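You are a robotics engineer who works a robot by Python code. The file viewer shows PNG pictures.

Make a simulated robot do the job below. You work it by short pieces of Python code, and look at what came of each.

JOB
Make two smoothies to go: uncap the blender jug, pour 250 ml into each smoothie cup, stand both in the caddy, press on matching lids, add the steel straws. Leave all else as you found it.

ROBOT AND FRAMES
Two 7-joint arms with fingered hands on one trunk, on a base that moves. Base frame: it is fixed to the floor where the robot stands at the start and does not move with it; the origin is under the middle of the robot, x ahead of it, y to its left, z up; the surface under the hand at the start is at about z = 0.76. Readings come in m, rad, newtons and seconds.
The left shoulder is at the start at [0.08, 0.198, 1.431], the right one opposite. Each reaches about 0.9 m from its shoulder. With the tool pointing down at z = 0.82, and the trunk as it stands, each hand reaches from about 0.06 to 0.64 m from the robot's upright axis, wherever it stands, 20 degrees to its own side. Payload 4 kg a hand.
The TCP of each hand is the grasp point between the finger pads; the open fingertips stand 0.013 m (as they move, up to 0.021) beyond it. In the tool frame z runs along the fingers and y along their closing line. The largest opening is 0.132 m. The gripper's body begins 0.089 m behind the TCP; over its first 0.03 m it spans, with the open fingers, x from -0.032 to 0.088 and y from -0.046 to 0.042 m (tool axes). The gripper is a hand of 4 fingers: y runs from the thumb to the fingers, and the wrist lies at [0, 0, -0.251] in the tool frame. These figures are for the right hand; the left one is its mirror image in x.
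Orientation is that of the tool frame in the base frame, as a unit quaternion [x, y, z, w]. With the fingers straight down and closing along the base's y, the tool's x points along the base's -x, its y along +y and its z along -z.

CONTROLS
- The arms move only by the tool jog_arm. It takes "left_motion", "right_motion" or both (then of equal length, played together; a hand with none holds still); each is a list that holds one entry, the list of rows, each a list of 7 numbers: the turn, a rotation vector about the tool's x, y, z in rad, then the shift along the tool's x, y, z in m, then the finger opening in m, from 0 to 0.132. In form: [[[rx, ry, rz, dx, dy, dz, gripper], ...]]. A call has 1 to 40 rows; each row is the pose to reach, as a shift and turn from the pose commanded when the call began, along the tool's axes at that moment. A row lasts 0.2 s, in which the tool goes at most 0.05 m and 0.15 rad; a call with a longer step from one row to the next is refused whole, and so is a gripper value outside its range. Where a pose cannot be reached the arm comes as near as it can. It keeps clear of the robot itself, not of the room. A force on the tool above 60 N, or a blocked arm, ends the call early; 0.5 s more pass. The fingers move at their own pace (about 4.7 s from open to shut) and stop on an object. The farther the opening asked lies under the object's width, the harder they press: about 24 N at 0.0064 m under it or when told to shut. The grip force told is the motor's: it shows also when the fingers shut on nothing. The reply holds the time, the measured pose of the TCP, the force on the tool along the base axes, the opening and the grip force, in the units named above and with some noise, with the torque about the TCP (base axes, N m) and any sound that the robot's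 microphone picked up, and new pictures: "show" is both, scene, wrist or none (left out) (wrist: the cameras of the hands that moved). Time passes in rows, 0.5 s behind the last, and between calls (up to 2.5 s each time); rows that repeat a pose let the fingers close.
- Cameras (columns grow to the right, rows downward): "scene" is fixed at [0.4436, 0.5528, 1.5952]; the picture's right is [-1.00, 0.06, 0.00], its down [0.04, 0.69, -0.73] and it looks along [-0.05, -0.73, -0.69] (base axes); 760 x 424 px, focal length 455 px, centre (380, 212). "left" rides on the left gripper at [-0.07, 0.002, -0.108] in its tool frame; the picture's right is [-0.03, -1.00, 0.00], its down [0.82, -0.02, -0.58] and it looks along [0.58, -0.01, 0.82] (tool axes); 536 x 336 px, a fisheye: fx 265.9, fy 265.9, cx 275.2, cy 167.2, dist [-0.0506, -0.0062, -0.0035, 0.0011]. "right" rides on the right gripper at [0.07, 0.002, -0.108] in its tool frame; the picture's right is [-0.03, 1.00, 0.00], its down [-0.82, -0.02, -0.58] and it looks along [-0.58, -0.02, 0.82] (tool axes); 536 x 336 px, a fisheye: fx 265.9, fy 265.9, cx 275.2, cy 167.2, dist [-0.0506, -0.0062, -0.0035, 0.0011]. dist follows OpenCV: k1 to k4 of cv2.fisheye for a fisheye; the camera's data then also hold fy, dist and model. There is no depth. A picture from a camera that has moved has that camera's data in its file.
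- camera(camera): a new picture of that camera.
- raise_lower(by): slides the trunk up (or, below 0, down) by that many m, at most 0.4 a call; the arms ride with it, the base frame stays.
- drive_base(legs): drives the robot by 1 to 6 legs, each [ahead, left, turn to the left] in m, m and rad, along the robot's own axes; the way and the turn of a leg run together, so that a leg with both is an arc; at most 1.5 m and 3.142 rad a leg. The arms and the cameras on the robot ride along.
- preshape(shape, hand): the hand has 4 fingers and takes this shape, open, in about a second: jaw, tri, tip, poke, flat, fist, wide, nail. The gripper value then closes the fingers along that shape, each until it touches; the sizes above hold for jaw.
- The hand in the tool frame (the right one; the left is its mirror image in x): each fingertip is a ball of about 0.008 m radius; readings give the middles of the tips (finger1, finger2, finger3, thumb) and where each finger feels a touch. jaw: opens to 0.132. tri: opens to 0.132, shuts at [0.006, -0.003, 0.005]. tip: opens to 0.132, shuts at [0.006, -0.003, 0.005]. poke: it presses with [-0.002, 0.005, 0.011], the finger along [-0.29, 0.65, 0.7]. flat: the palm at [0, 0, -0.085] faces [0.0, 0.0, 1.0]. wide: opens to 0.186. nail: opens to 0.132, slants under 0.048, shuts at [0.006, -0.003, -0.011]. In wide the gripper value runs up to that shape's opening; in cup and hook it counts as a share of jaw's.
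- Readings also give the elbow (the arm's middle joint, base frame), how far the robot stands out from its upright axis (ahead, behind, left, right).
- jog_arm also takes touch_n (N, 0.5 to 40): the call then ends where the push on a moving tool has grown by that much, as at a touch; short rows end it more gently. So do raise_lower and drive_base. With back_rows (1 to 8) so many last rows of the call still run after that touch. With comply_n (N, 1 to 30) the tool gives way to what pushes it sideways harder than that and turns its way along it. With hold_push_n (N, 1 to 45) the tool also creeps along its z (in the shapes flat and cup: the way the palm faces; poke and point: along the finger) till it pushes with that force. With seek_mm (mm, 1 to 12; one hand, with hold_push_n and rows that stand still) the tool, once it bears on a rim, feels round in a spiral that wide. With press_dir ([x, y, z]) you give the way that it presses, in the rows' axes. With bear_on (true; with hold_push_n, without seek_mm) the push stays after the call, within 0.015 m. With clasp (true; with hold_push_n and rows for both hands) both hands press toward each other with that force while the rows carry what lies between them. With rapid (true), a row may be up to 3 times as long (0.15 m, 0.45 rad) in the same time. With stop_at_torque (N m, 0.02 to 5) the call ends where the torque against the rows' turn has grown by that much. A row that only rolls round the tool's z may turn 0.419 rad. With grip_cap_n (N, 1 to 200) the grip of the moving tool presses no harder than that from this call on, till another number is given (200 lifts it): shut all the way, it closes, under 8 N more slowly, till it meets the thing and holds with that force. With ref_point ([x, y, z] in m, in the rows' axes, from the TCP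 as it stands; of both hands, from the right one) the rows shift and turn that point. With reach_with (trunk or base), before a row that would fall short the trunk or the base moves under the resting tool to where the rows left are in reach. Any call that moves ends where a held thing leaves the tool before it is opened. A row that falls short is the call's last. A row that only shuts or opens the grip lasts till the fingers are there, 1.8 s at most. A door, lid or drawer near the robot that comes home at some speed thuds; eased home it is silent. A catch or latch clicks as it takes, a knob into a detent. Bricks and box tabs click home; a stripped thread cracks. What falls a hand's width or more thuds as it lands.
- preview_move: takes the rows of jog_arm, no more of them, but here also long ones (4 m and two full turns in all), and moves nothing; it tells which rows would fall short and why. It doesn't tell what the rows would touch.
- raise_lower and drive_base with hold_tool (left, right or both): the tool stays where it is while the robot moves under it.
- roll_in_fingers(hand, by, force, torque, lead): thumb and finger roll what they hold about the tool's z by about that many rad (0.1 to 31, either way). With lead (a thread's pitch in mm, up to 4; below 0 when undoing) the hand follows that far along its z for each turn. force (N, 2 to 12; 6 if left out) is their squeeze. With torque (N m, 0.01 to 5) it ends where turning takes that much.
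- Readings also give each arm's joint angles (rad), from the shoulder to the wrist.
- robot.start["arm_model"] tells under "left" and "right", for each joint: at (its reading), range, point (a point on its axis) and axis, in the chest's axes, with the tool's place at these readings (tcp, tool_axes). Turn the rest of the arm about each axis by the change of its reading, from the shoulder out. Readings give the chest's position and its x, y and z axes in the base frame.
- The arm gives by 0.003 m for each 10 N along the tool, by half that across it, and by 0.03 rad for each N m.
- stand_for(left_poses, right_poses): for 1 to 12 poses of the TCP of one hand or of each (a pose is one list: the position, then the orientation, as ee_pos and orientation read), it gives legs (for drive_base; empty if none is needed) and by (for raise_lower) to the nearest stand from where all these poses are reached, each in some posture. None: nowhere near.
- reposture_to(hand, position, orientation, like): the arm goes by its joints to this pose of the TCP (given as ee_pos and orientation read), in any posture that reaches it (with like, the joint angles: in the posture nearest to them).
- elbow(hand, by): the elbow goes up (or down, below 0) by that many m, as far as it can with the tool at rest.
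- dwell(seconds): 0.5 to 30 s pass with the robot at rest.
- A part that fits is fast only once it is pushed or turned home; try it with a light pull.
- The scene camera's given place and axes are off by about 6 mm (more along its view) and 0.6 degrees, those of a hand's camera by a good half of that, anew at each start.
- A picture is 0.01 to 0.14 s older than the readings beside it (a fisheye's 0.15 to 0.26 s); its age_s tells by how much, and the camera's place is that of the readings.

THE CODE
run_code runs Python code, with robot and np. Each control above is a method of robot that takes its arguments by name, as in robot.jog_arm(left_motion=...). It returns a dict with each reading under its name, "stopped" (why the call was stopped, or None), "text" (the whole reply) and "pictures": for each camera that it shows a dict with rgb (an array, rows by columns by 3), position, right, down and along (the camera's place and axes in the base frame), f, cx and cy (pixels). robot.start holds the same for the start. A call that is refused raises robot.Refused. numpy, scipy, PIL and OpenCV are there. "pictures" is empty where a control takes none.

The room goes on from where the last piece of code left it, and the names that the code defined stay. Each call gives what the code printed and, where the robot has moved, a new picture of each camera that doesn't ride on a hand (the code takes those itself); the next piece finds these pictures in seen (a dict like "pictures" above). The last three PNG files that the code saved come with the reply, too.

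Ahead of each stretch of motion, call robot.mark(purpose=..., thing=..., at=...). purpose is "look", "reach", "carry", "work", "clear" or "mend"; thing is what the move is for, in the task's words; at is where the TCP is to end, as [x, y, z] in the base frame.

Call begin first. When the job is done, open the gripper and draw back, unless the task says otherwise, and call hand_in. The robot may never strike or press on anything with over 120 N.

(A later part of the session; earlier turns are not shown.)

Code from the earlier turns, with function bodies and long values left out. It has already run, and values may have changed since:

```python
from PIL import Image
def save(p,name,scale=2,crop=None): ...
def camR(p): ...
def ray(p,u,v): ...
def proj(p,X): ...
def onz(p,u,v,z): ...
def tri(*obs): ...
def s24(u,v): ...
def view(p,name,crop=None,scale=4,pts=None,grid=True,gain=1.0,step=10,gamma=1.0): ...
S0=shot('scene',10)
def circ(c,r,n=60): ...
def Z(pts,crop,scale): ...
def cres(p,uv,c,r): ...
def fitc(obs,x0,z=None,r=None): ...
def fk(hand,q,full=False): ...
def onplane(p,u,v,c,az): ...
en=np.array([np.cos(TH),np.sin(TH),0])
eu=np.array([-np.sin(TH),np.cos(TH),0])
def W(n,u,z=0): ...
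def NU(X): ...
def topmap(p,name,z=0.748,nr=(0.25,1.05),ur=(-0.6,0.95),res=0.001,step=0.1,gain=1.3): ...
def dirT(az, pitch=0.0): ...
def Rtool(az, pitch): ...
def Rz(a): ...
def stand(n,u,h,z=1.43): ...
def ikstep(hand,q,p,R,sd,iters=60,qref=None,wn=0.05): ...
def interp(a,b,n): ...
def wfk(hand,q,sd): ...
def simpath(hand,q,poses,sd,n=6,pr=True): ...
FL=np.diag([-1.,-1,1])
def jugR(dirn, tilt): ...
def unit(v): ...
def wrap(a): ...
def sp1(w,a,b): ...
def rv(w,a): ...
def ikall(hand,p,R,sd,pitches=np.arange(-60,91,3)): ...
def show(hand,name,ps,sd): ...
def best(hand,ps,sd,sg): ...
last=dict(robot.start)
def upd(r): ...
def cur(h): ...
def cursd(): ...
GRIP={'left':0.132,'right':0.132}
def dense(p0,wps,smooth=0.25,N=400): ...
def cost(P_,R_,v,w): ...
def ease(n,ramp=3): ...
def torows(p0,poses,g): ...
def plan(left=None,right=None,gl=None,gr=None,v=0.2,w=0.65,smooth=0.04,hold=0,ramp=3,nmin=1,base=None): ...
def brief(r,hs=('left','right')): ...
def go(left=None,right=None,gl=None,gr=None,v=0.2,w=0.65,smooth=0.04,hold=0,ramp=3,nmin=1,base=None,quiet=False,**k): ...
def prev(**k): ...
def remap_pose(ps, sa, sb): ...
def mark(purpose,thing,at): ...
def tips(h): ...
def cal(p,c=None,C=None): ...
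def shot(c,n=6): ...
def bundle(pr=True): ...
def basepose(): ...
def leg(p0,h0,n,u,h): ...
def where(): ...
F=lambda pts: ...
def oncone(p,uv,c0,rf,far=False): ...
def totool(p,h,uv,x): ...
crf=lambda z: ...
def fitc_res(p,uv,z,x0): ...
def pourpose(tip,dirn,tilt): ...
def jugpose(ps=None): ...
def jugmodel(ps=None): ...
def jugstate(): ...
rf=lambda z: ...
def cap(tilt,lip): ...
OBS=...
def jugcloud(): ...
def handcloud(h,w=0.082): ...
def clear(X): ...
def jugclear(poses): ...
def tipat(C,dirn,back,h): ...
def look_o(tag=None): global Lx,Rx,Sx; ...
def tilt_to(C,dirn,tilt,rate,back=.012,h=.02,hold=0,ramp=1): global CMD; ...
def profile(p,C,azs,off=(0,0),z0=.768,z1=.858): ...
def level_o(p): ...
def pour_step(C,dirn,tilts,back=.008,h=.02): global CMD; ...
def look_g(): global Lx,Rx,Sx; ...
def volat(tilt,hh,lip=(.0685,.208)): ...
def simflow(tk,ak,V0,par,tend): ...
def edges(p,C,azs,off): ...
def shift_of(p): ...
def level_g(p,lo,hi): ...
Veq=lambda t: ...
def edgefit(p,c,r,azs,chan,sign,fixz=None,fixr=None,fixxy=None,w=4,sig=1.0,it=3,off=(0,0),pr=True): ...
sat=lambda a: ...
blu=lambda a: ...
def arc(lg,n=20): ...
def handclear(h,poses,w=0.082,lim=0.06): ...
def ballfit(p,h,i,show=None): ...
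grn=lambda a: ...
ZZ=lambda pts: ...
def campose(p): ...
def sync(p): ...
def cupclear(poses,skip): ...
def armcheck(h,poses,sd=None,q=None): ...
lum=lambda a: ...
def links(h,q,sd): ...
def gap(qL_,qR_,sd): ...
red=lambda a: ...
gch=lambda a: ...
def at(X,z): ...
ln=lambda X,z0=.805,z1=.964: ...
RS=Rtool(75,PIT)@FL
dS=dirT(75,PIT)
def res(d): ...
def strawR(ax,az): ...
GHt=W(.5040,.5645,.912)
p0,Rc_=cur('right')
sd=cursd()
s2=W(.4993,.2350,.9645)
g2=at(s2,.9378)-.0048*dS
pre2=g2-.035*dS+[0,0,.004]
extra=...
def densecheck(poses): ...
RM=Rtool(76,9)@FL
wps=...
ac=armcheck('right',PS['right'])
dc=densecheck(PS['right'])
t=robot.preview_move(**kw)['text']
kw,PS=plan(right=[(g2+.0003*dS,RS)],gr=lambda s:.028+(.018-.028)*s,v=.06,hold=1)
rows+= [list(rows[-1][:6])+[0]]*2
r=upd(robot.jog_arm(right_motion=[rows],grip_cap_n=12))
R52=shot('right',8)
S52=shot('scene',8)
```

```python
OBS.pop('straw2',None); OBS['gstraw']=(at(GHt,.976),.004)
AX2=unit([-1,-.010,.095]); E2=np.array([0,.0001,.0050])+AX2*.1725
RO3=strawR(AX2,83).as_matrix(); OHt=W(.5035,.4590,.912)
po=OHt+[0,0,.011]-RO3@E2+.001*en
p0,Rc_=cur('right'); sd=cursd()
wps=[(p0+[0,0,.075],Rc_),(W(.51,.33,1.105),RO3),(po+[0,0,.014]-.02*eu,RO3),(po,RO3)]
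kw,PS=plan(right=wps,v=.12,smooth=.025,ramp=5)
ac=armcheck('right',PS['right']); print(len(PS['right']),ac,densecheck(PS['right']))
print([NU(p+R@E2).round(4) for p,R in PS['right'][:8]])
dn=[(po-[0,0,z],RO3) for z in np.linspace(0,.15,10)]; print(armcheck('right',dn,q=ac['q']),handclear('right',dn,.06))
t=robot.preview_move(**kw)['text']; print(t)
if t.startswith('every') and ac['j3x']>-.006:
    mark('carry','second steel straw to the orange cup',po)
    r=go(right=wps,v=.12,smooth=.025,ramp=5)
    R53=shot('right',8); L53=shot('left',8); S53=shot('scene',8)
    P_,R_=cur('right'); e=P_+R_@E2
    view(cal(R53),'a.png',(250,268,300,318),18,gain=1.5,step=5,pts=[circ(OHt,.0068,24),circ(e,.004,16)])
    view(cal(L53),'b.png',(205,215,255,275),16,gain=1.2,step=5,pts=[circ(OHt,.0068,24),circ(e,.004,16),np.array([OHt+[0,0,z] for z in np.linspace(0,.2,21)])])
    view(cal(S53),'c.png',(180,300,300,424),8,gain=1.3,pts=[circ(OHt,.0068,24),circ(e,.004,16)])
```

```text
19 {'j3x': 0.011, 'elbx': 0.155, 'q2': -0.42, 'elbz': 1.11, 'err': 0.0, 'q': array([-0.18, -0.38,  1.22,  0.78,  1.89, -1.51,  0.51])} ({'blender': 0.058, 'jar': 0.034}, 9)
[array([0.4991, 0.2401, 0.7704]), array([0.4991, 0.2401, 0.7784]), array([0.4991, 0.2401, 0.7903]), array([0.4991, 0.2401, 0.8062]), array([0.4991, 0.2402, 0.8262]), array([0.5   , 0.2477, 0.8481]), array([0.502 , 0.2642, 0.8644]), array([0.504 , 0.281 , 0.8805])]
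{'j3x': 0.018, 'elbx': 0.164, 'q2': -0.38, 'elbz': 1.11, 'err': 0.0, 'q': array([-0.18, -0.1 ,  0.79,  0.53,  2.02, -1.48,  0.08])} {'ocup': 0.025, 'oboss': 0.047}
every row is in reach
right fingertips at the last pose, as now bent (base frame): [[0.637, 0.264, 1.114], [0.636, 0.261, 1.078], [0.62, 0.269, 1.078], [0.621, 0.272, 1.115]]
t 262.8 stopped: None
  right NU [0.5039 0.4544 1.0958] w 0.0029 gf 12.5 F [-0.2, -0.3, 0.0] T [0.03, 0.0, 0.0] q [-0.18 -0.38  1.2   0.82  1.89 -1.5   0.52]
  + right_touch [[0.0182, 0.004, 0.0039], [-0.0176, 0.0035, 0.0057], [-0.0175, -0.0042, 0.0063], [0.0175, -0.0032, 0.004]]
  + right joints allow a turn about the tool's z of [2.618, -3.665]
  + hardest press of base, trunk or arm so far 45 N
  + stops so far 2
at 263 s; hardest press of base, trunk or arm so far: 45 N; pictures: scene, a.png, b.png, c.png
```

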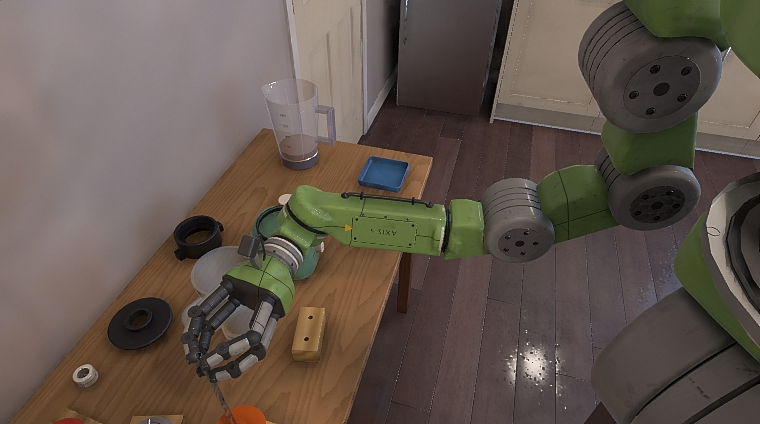

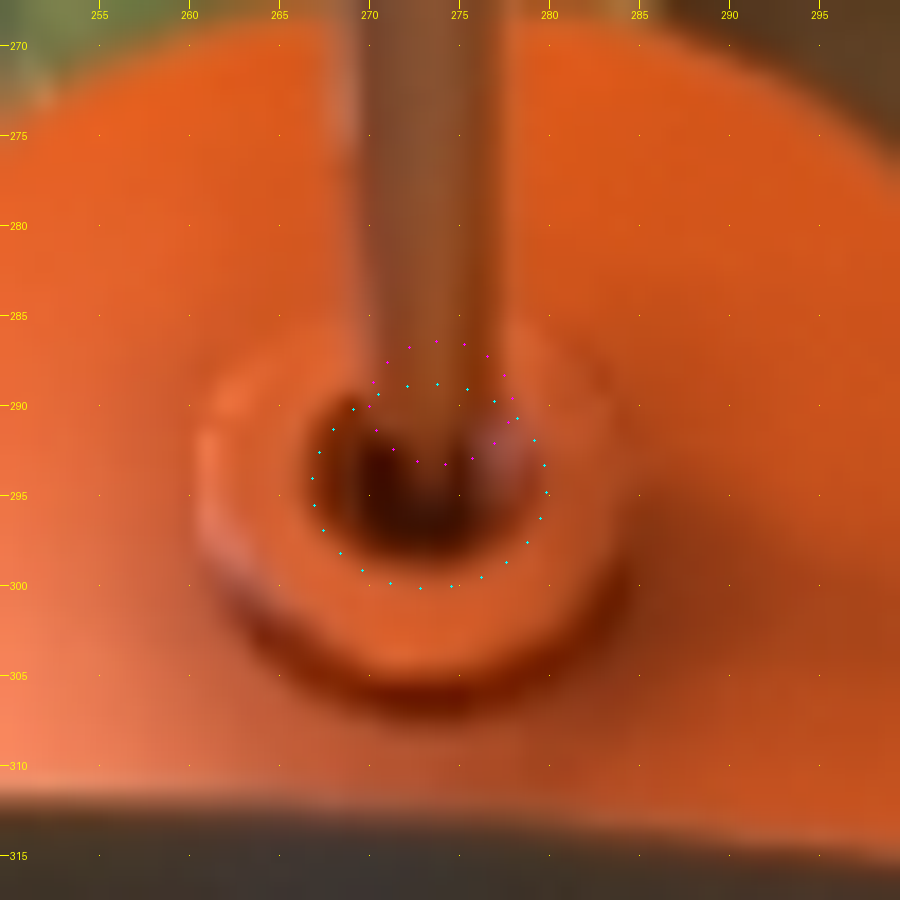

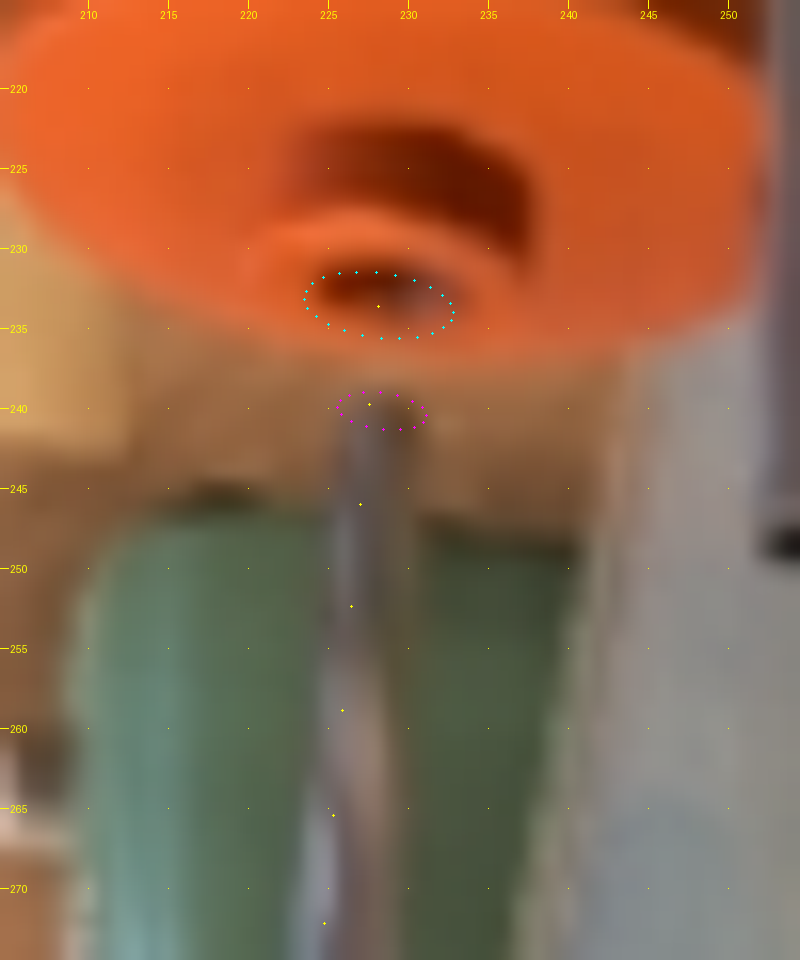

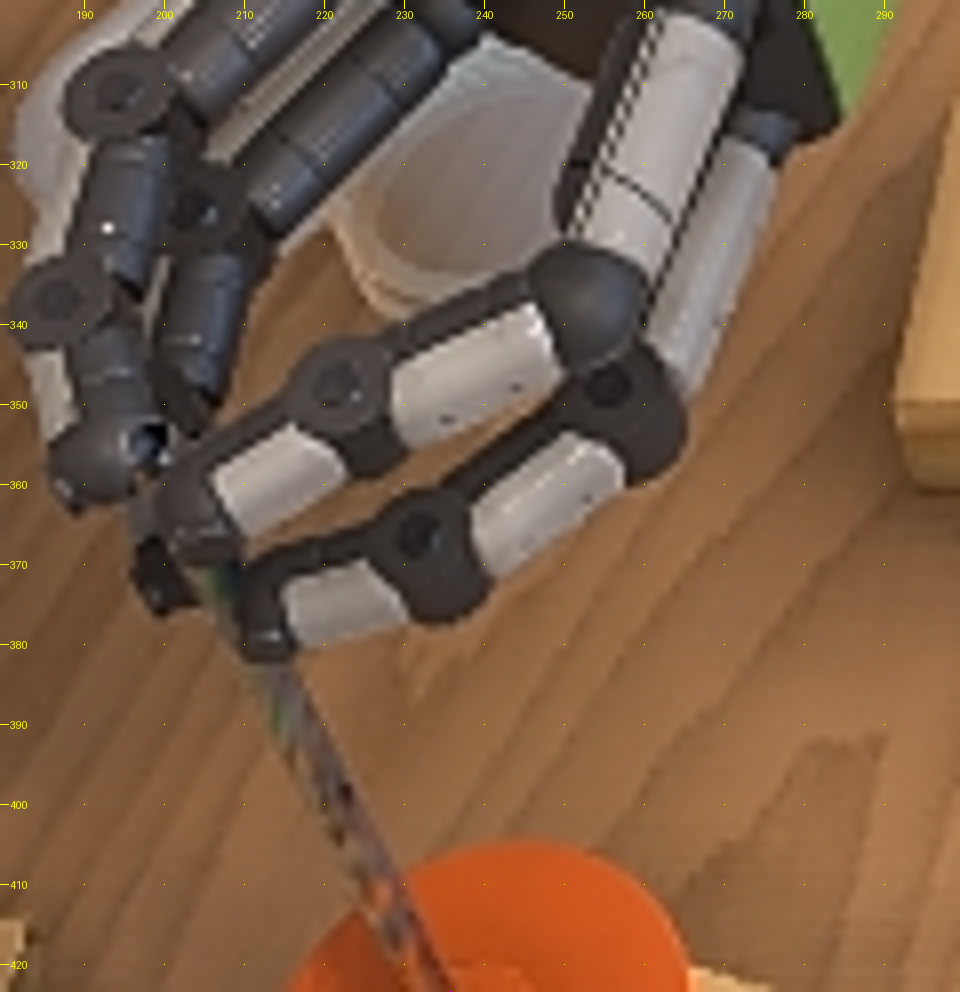

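```python
a,ea=tri((cal(R53),273.6,288.9),(cal(L53),228.5,240.0)); b,eb=tri((cal(R53),272.8,293.8),(cal(L53),228.6,232.8))
print(NU(a),ea,NU(b),eb,NU(b-a))
d=(b-a)*[1,1,0]; assert np.linalg.norm(d)<.003
p0,Rc_=cur('right')
mark('work','second steel straw into the orange lid',at(p0+d,.949))
r=go(right=[(p0+d-[0,0,.005],Rc_),(p0+d-[0,0,.032],Rc_)],v=.018,smooth=.003,touch_n=2)
R54=shot('right',8); L54=shot('left',8)
view(cal(R54),'a.png',(190,60,350,330),4,gain=1.5)
view(cal(L54),'b.png',(185,195,285,335),7,gain=1.3,pts=[np.array([OHt+[0,0,z] for z in np.linspace(0,.2,21)])])
```

```text
[0.5043 0.461  0.923 ] [array([ 0.1, -0. ]), array([-0., -0.])] [0.5033 0.4603 0.9112] [array([ 0.3, -0.1]), array([-0.2, -0.1])] [-0.0009 -0.0007 -0.0118]
t 265.5 stopped: None
  right NU [0.5043 0.4539 1.0644] w 0.0029 gf 12.4 F [0.1, -0.6, -0.1] T [-0.01, 0.03, 0.02] q [-0.18 -0.34  1.12  0.78  1.92 -1.49  0.44]
  + right_touch [[0.0188, 0.0035, 0.0042], [-0.0181, 0.0045, 0.0067], [-0.0173, -0.004, 0.0064], [0.0179, -0.0048, 0.0041]]
  + right joints allow a turn about the tool's z of [2.793, -3.665]
  + hardest press of base, trunk or arm so far 45 N
  + stops so far 2
at 266 s; hardest press of base, trunk or arm so far: 45 N; pictures: scene, a.png, b.png
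```

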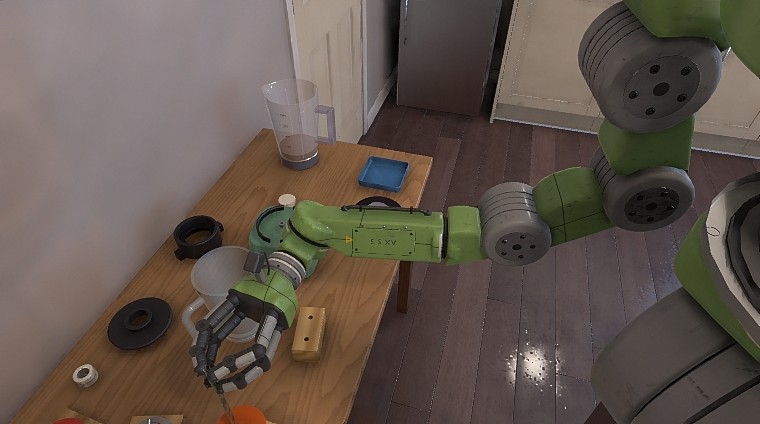

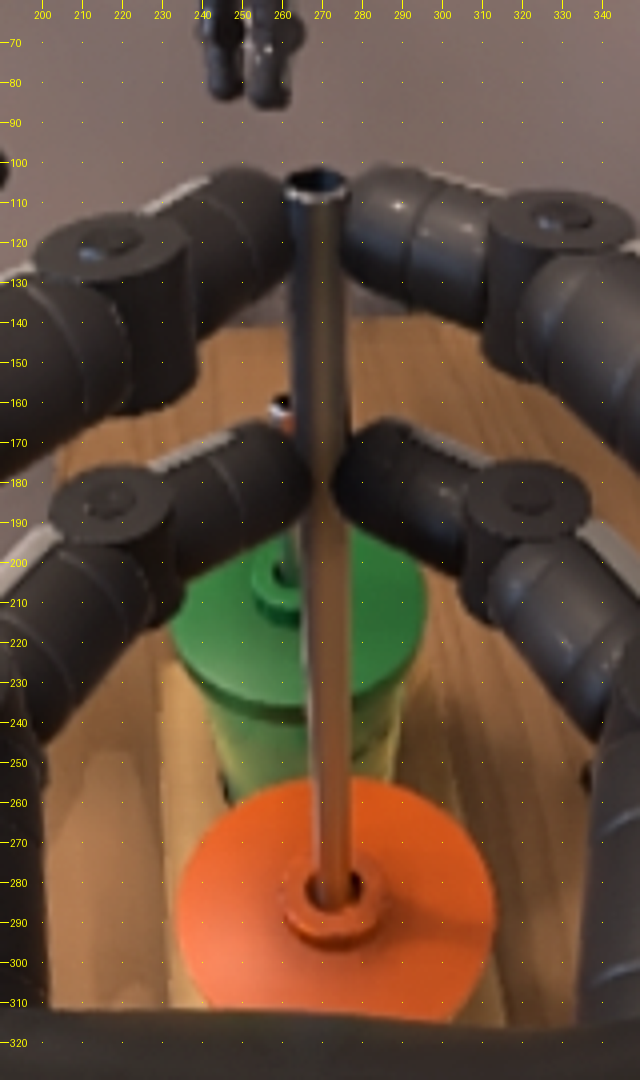

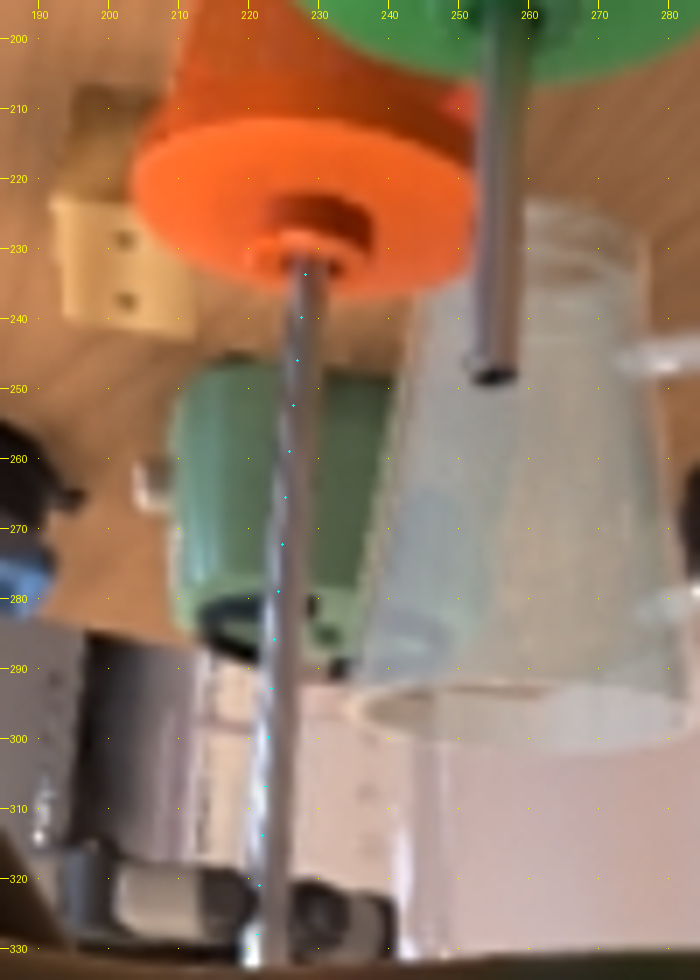

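```python
p0,Rc_=cur('right')
p1=at(p0-0.0012*en+0.0005*eu,.962)
r=go(right=[(p1,Rc_)],v=.065)
p0,Rc_=cur('right')
r=go(right=[(at(p0,.945),Rc_)],v=.02,touch_n=2)
R55=shot('right',6); L55=shot('left',6)
view(cal(R55),'a.png',(190,30,350,330),4,gain=1.5)
view(cal(L55),'b.png',(130,100,330,335),5,gain=1.4)
```

```text
t 268.0 stopped: None
  right NU [0.5031 0.4529 0.9627] w 0.0029 gf 11.9 F [0.3, -0.6, -0.5] T [-0.03, 0.04, -0.02] q [-0.18 -0.15  0.82  0.61  2.   -1.48  0.14]
  + right_touch [[0.0188, 0.0038, 0.0036], [-0.0183, 0.0035, 0.0058], [-0.0171, -0.0046, 0.0057], [0.0178, -0.0045, 0.0043]]
  + right joints allow a turn about the tool's z of [2.967, -3.316]
  + hardest press of base, trunk or arm so far 45 N
  + stops so far 2
t 269.9 stopped: stopped in row 7 (right hand): the force on the tool changed by as much as was asked; the commanded pose now lies on the row's line, as far along as the tool got
  right NU [0.5026 0.4539 0.9492] w 0.0032 gf 12.7 F [-0.6, 0.0, 1.0] T [0.0, 0.0, 0.03] q [-0.18 -0.12  0.78  0.59  2.01 -1.48  0.11]
  + right_touch [[0.0181, 0.0043, 0.0043], [-0.0188, 0.0037, 0.006], [-0.0179, -0.0033, 0.0064], [0.0176, -0.004, 0.0037]]
  + right joints allow a turn about the tool's z of [2.967, -3.142]
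  + hardest press of base, trunk or arm so far 45 N
  + stops so far 2
  + stopped in row 7 (right hand) the force on the tool changed by as much as was asked; the commanded pose now lies on the row's line, as far along as the tool got
at 270 s; hardest press of base, trunk or arm so far: 45 N; pictures: scene, a.png, b.png
```

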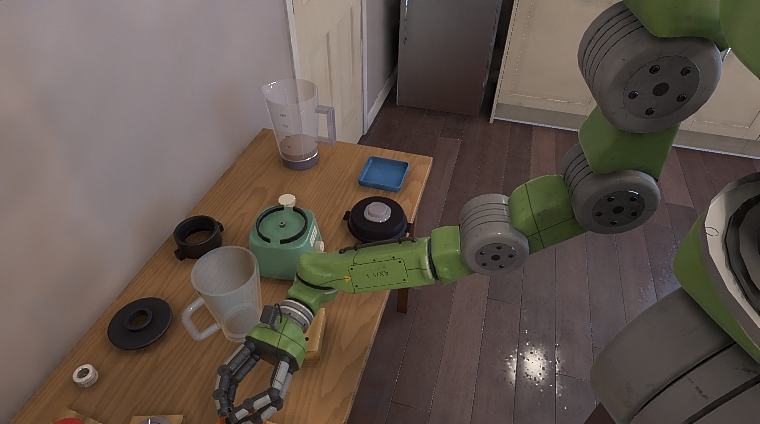

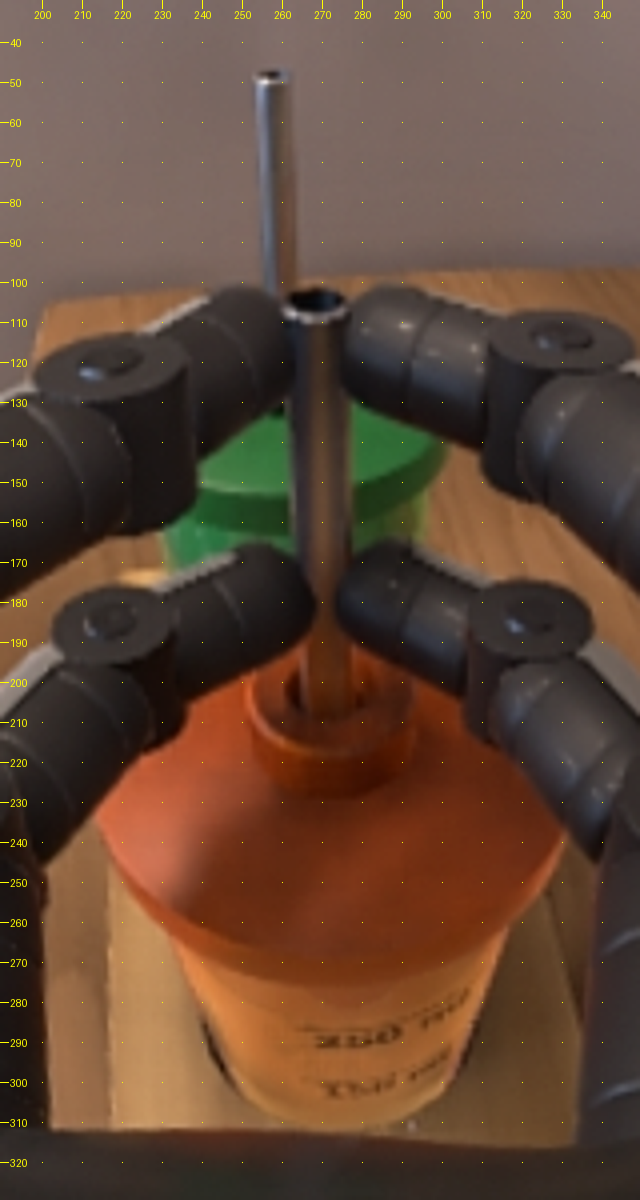

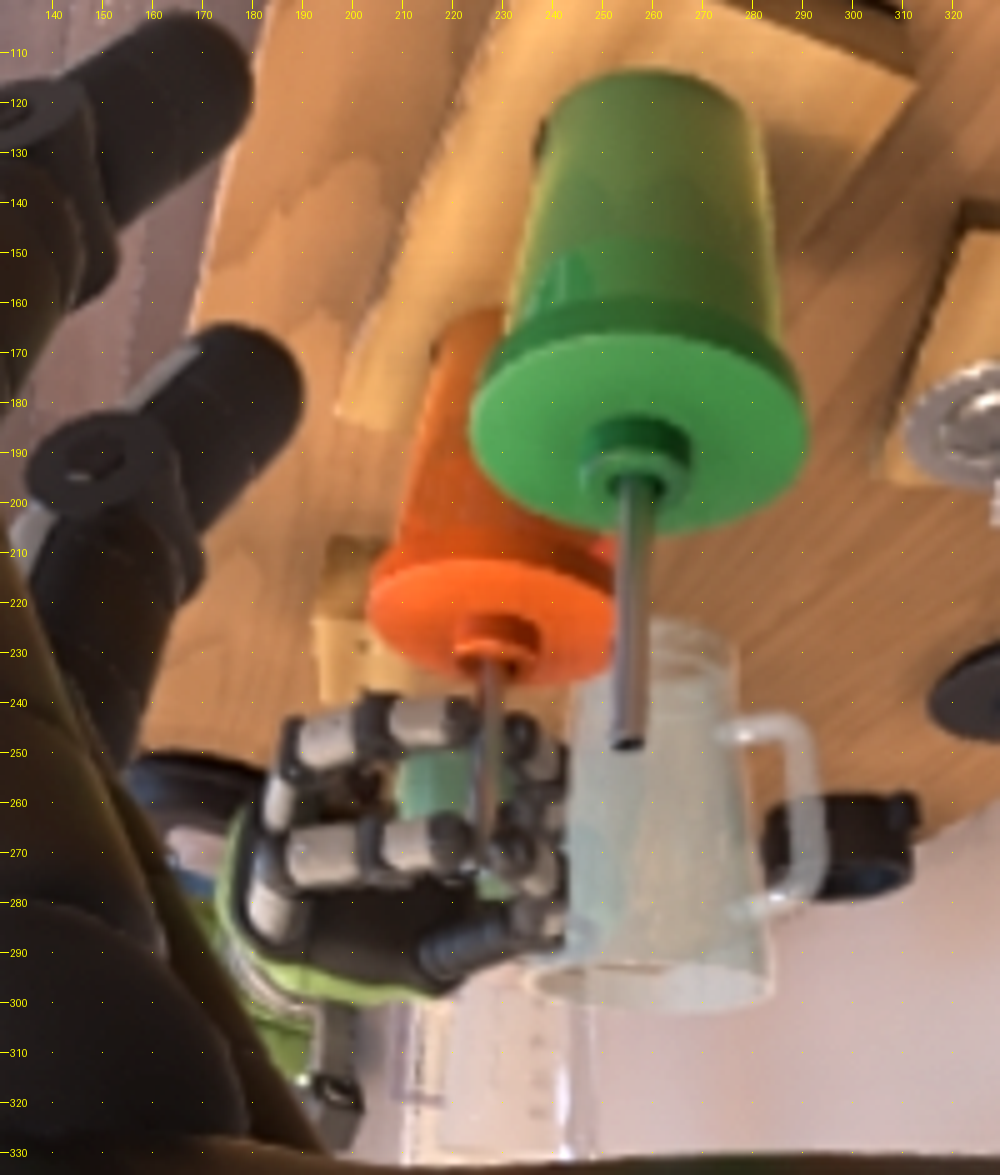

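```python
p0,Rc_=cur('right'); sd=cursd()
pe=W(.48,.29,.995)
wps=[(p0-.04*dirT(83)+[0,0,.012],Rc_),(pe,Rc_)]
kw,PS=plan(right=wps,gr=lambda s:.028+.052*s,v=.14)
ac=armcheck('right',PS['right']); print(ac,handclear('right',PS['right'],.06))
t=robot.preview_move(**kw)['text']; print(t)
if t.startswith('every') and ac['j3x']>-.006:
    mark('clear','second steel straw',pe)
    kw['right_motion'][0].insert(0,[0,0,0,0,0,0,.028])
    r=upd(robot.jog_arm(**kw)); GRIP['right']=.08; brief(r)
    R56=shot('right',10); L56=shot('left',8); S56=shot('scene',8)
    view(cal(R56),'a.png',None,2.5,grid=False,gain=1.2)
    view(cal(L56),'b.png',None,2.5,grid=False,gain=1.1)
    Image.fromarray(np.vstack([S0['rgb'],S56['rgb']]).astype(np.uint8)).crop((0,0,500,848)).resize((750,1272)).save('c.png')
```

```text
{'j3x': 0.027, 'elbx': 0.157, 'q2': -0.32, 'elbz': 1.1, 'err': 0.0, 'q': array([ 0.26, -0.32,  1.01,  0.68,  2.15, -2.06,  0.47])} {'ocup': 0.029, 'oboss': 0.047}
every row is in reach
right fingertips at the last pose, as now bent (base frame): [[0.559, 0.117, 1.013], [0.558, 0.114, 0.977], [0.542, 0.121, 0.977], [0.543, 0.125, 1.014]]
t 273.5 stopped: None
  left NU [0.4539 0.7159 0.9967] w 0.0897 gf 0.1 F [-0.2, 0.4, -0.8] T [0.02, 0.0, 0.01] q [ 0.61 -0.27  1.34  0.85  1.27 -2.54 -2.21]
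  right NU [0.4818 0.2901 0.9948] w 0.0786 gf 0.1 F [0.2, 0.3, 0.3] T [0.01, -0.03, 0.03] q [ 0.25 -0.32  0.99  0.7   2.15 -2.05  0.48]
  + right joints allow a turn about the tool's z of [2.793, -3.665]
  + hardest press of base, trunk or arm so far 45 N
  + stops so far 2
at 274 s; hardest press of base, trunk or arm so far: 45 N; pictures: scene, a.png, b.png, c.png
```

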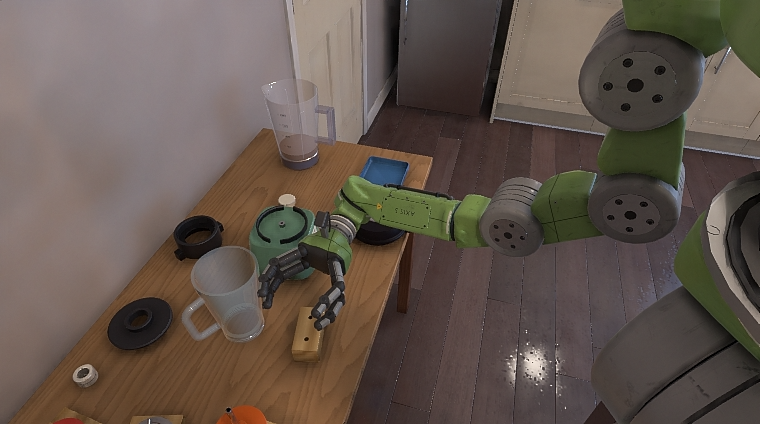

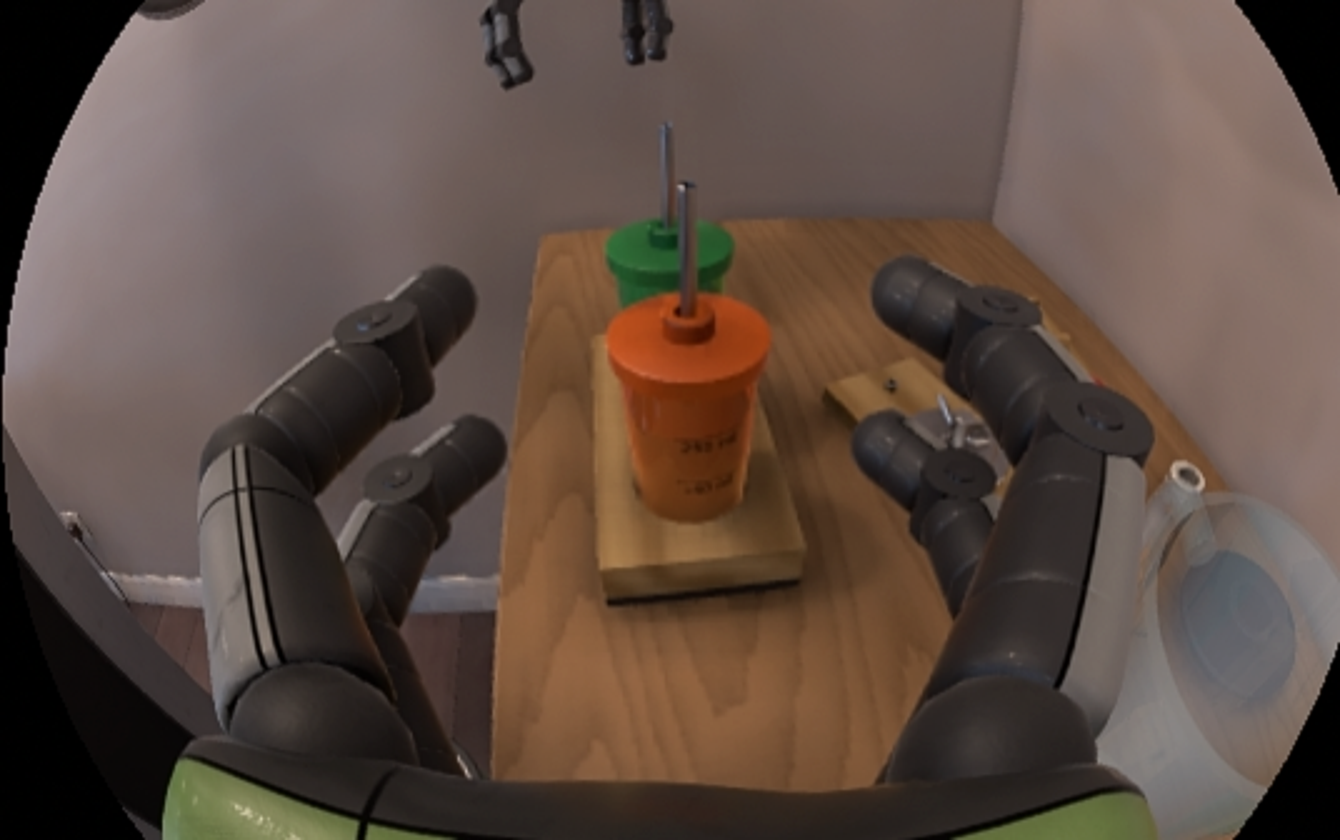

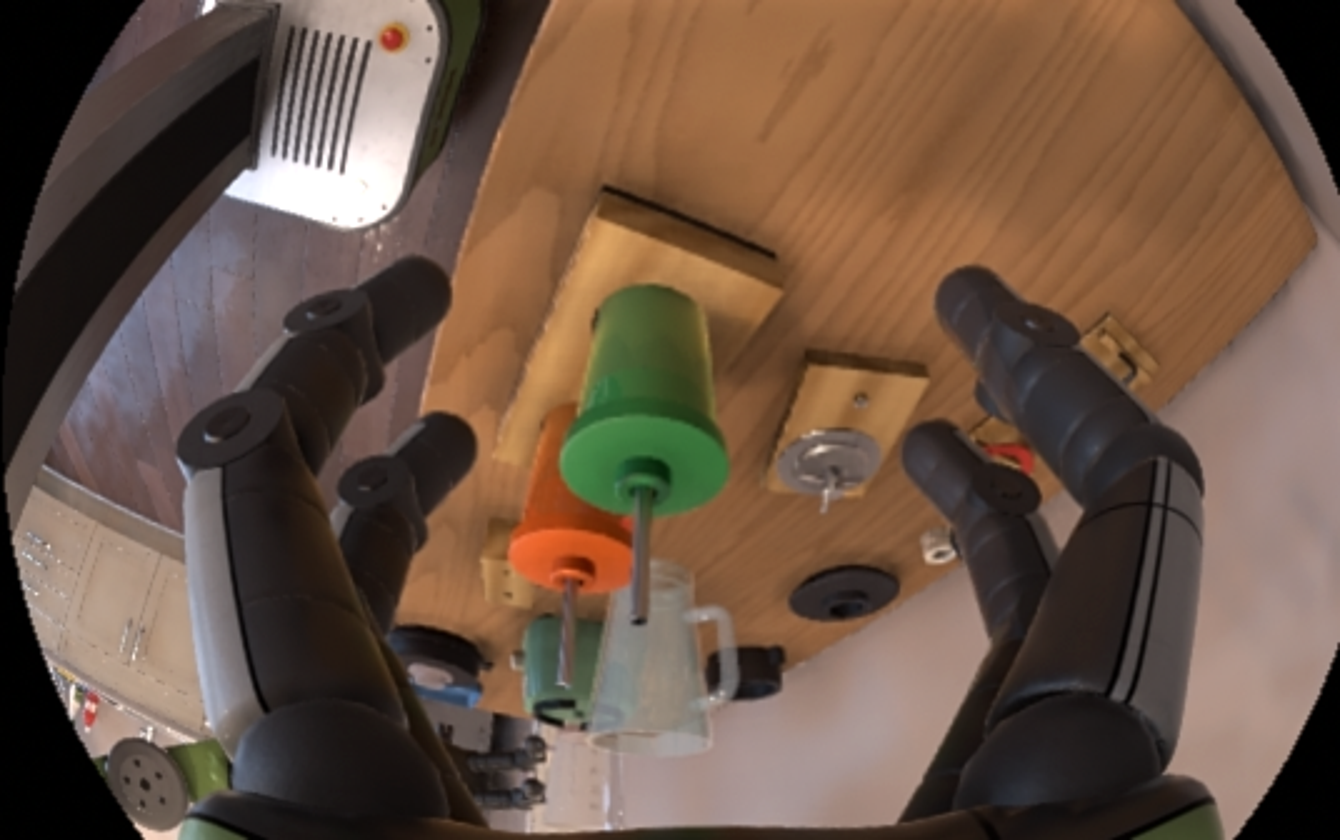

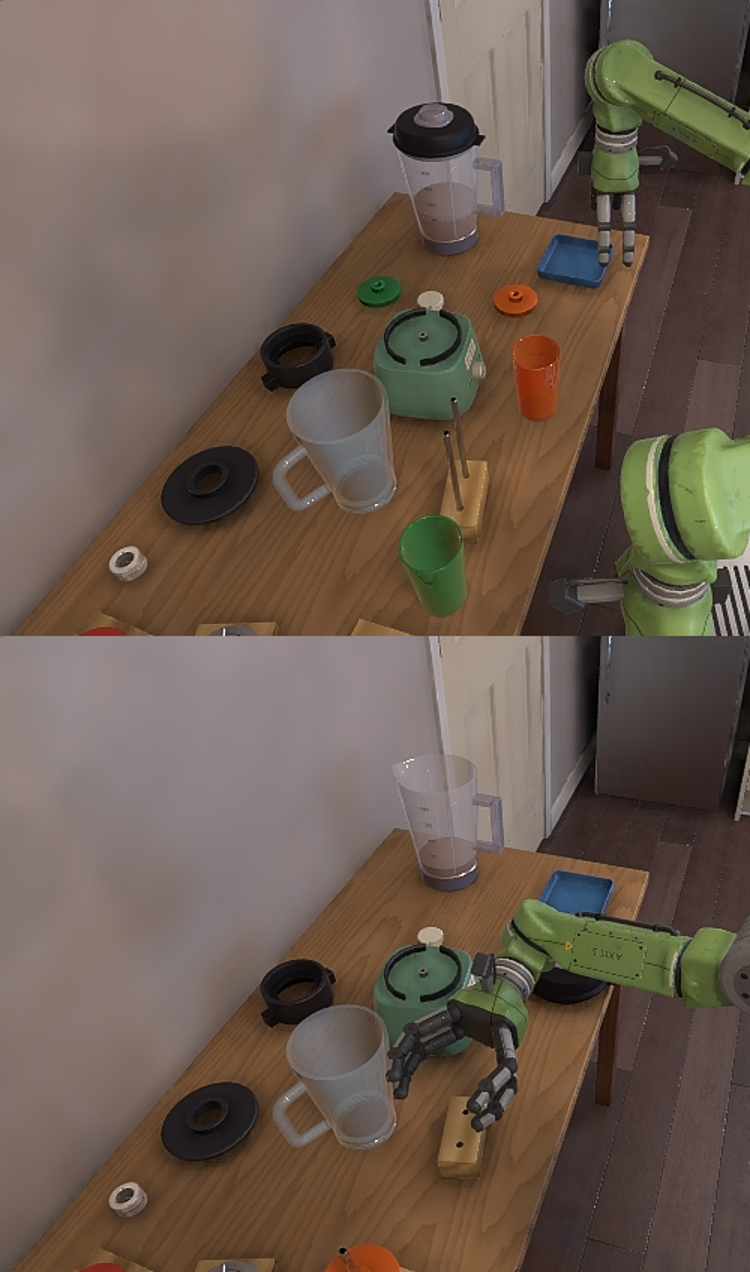

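Request:
hand_in()

```text
Handed in.
```

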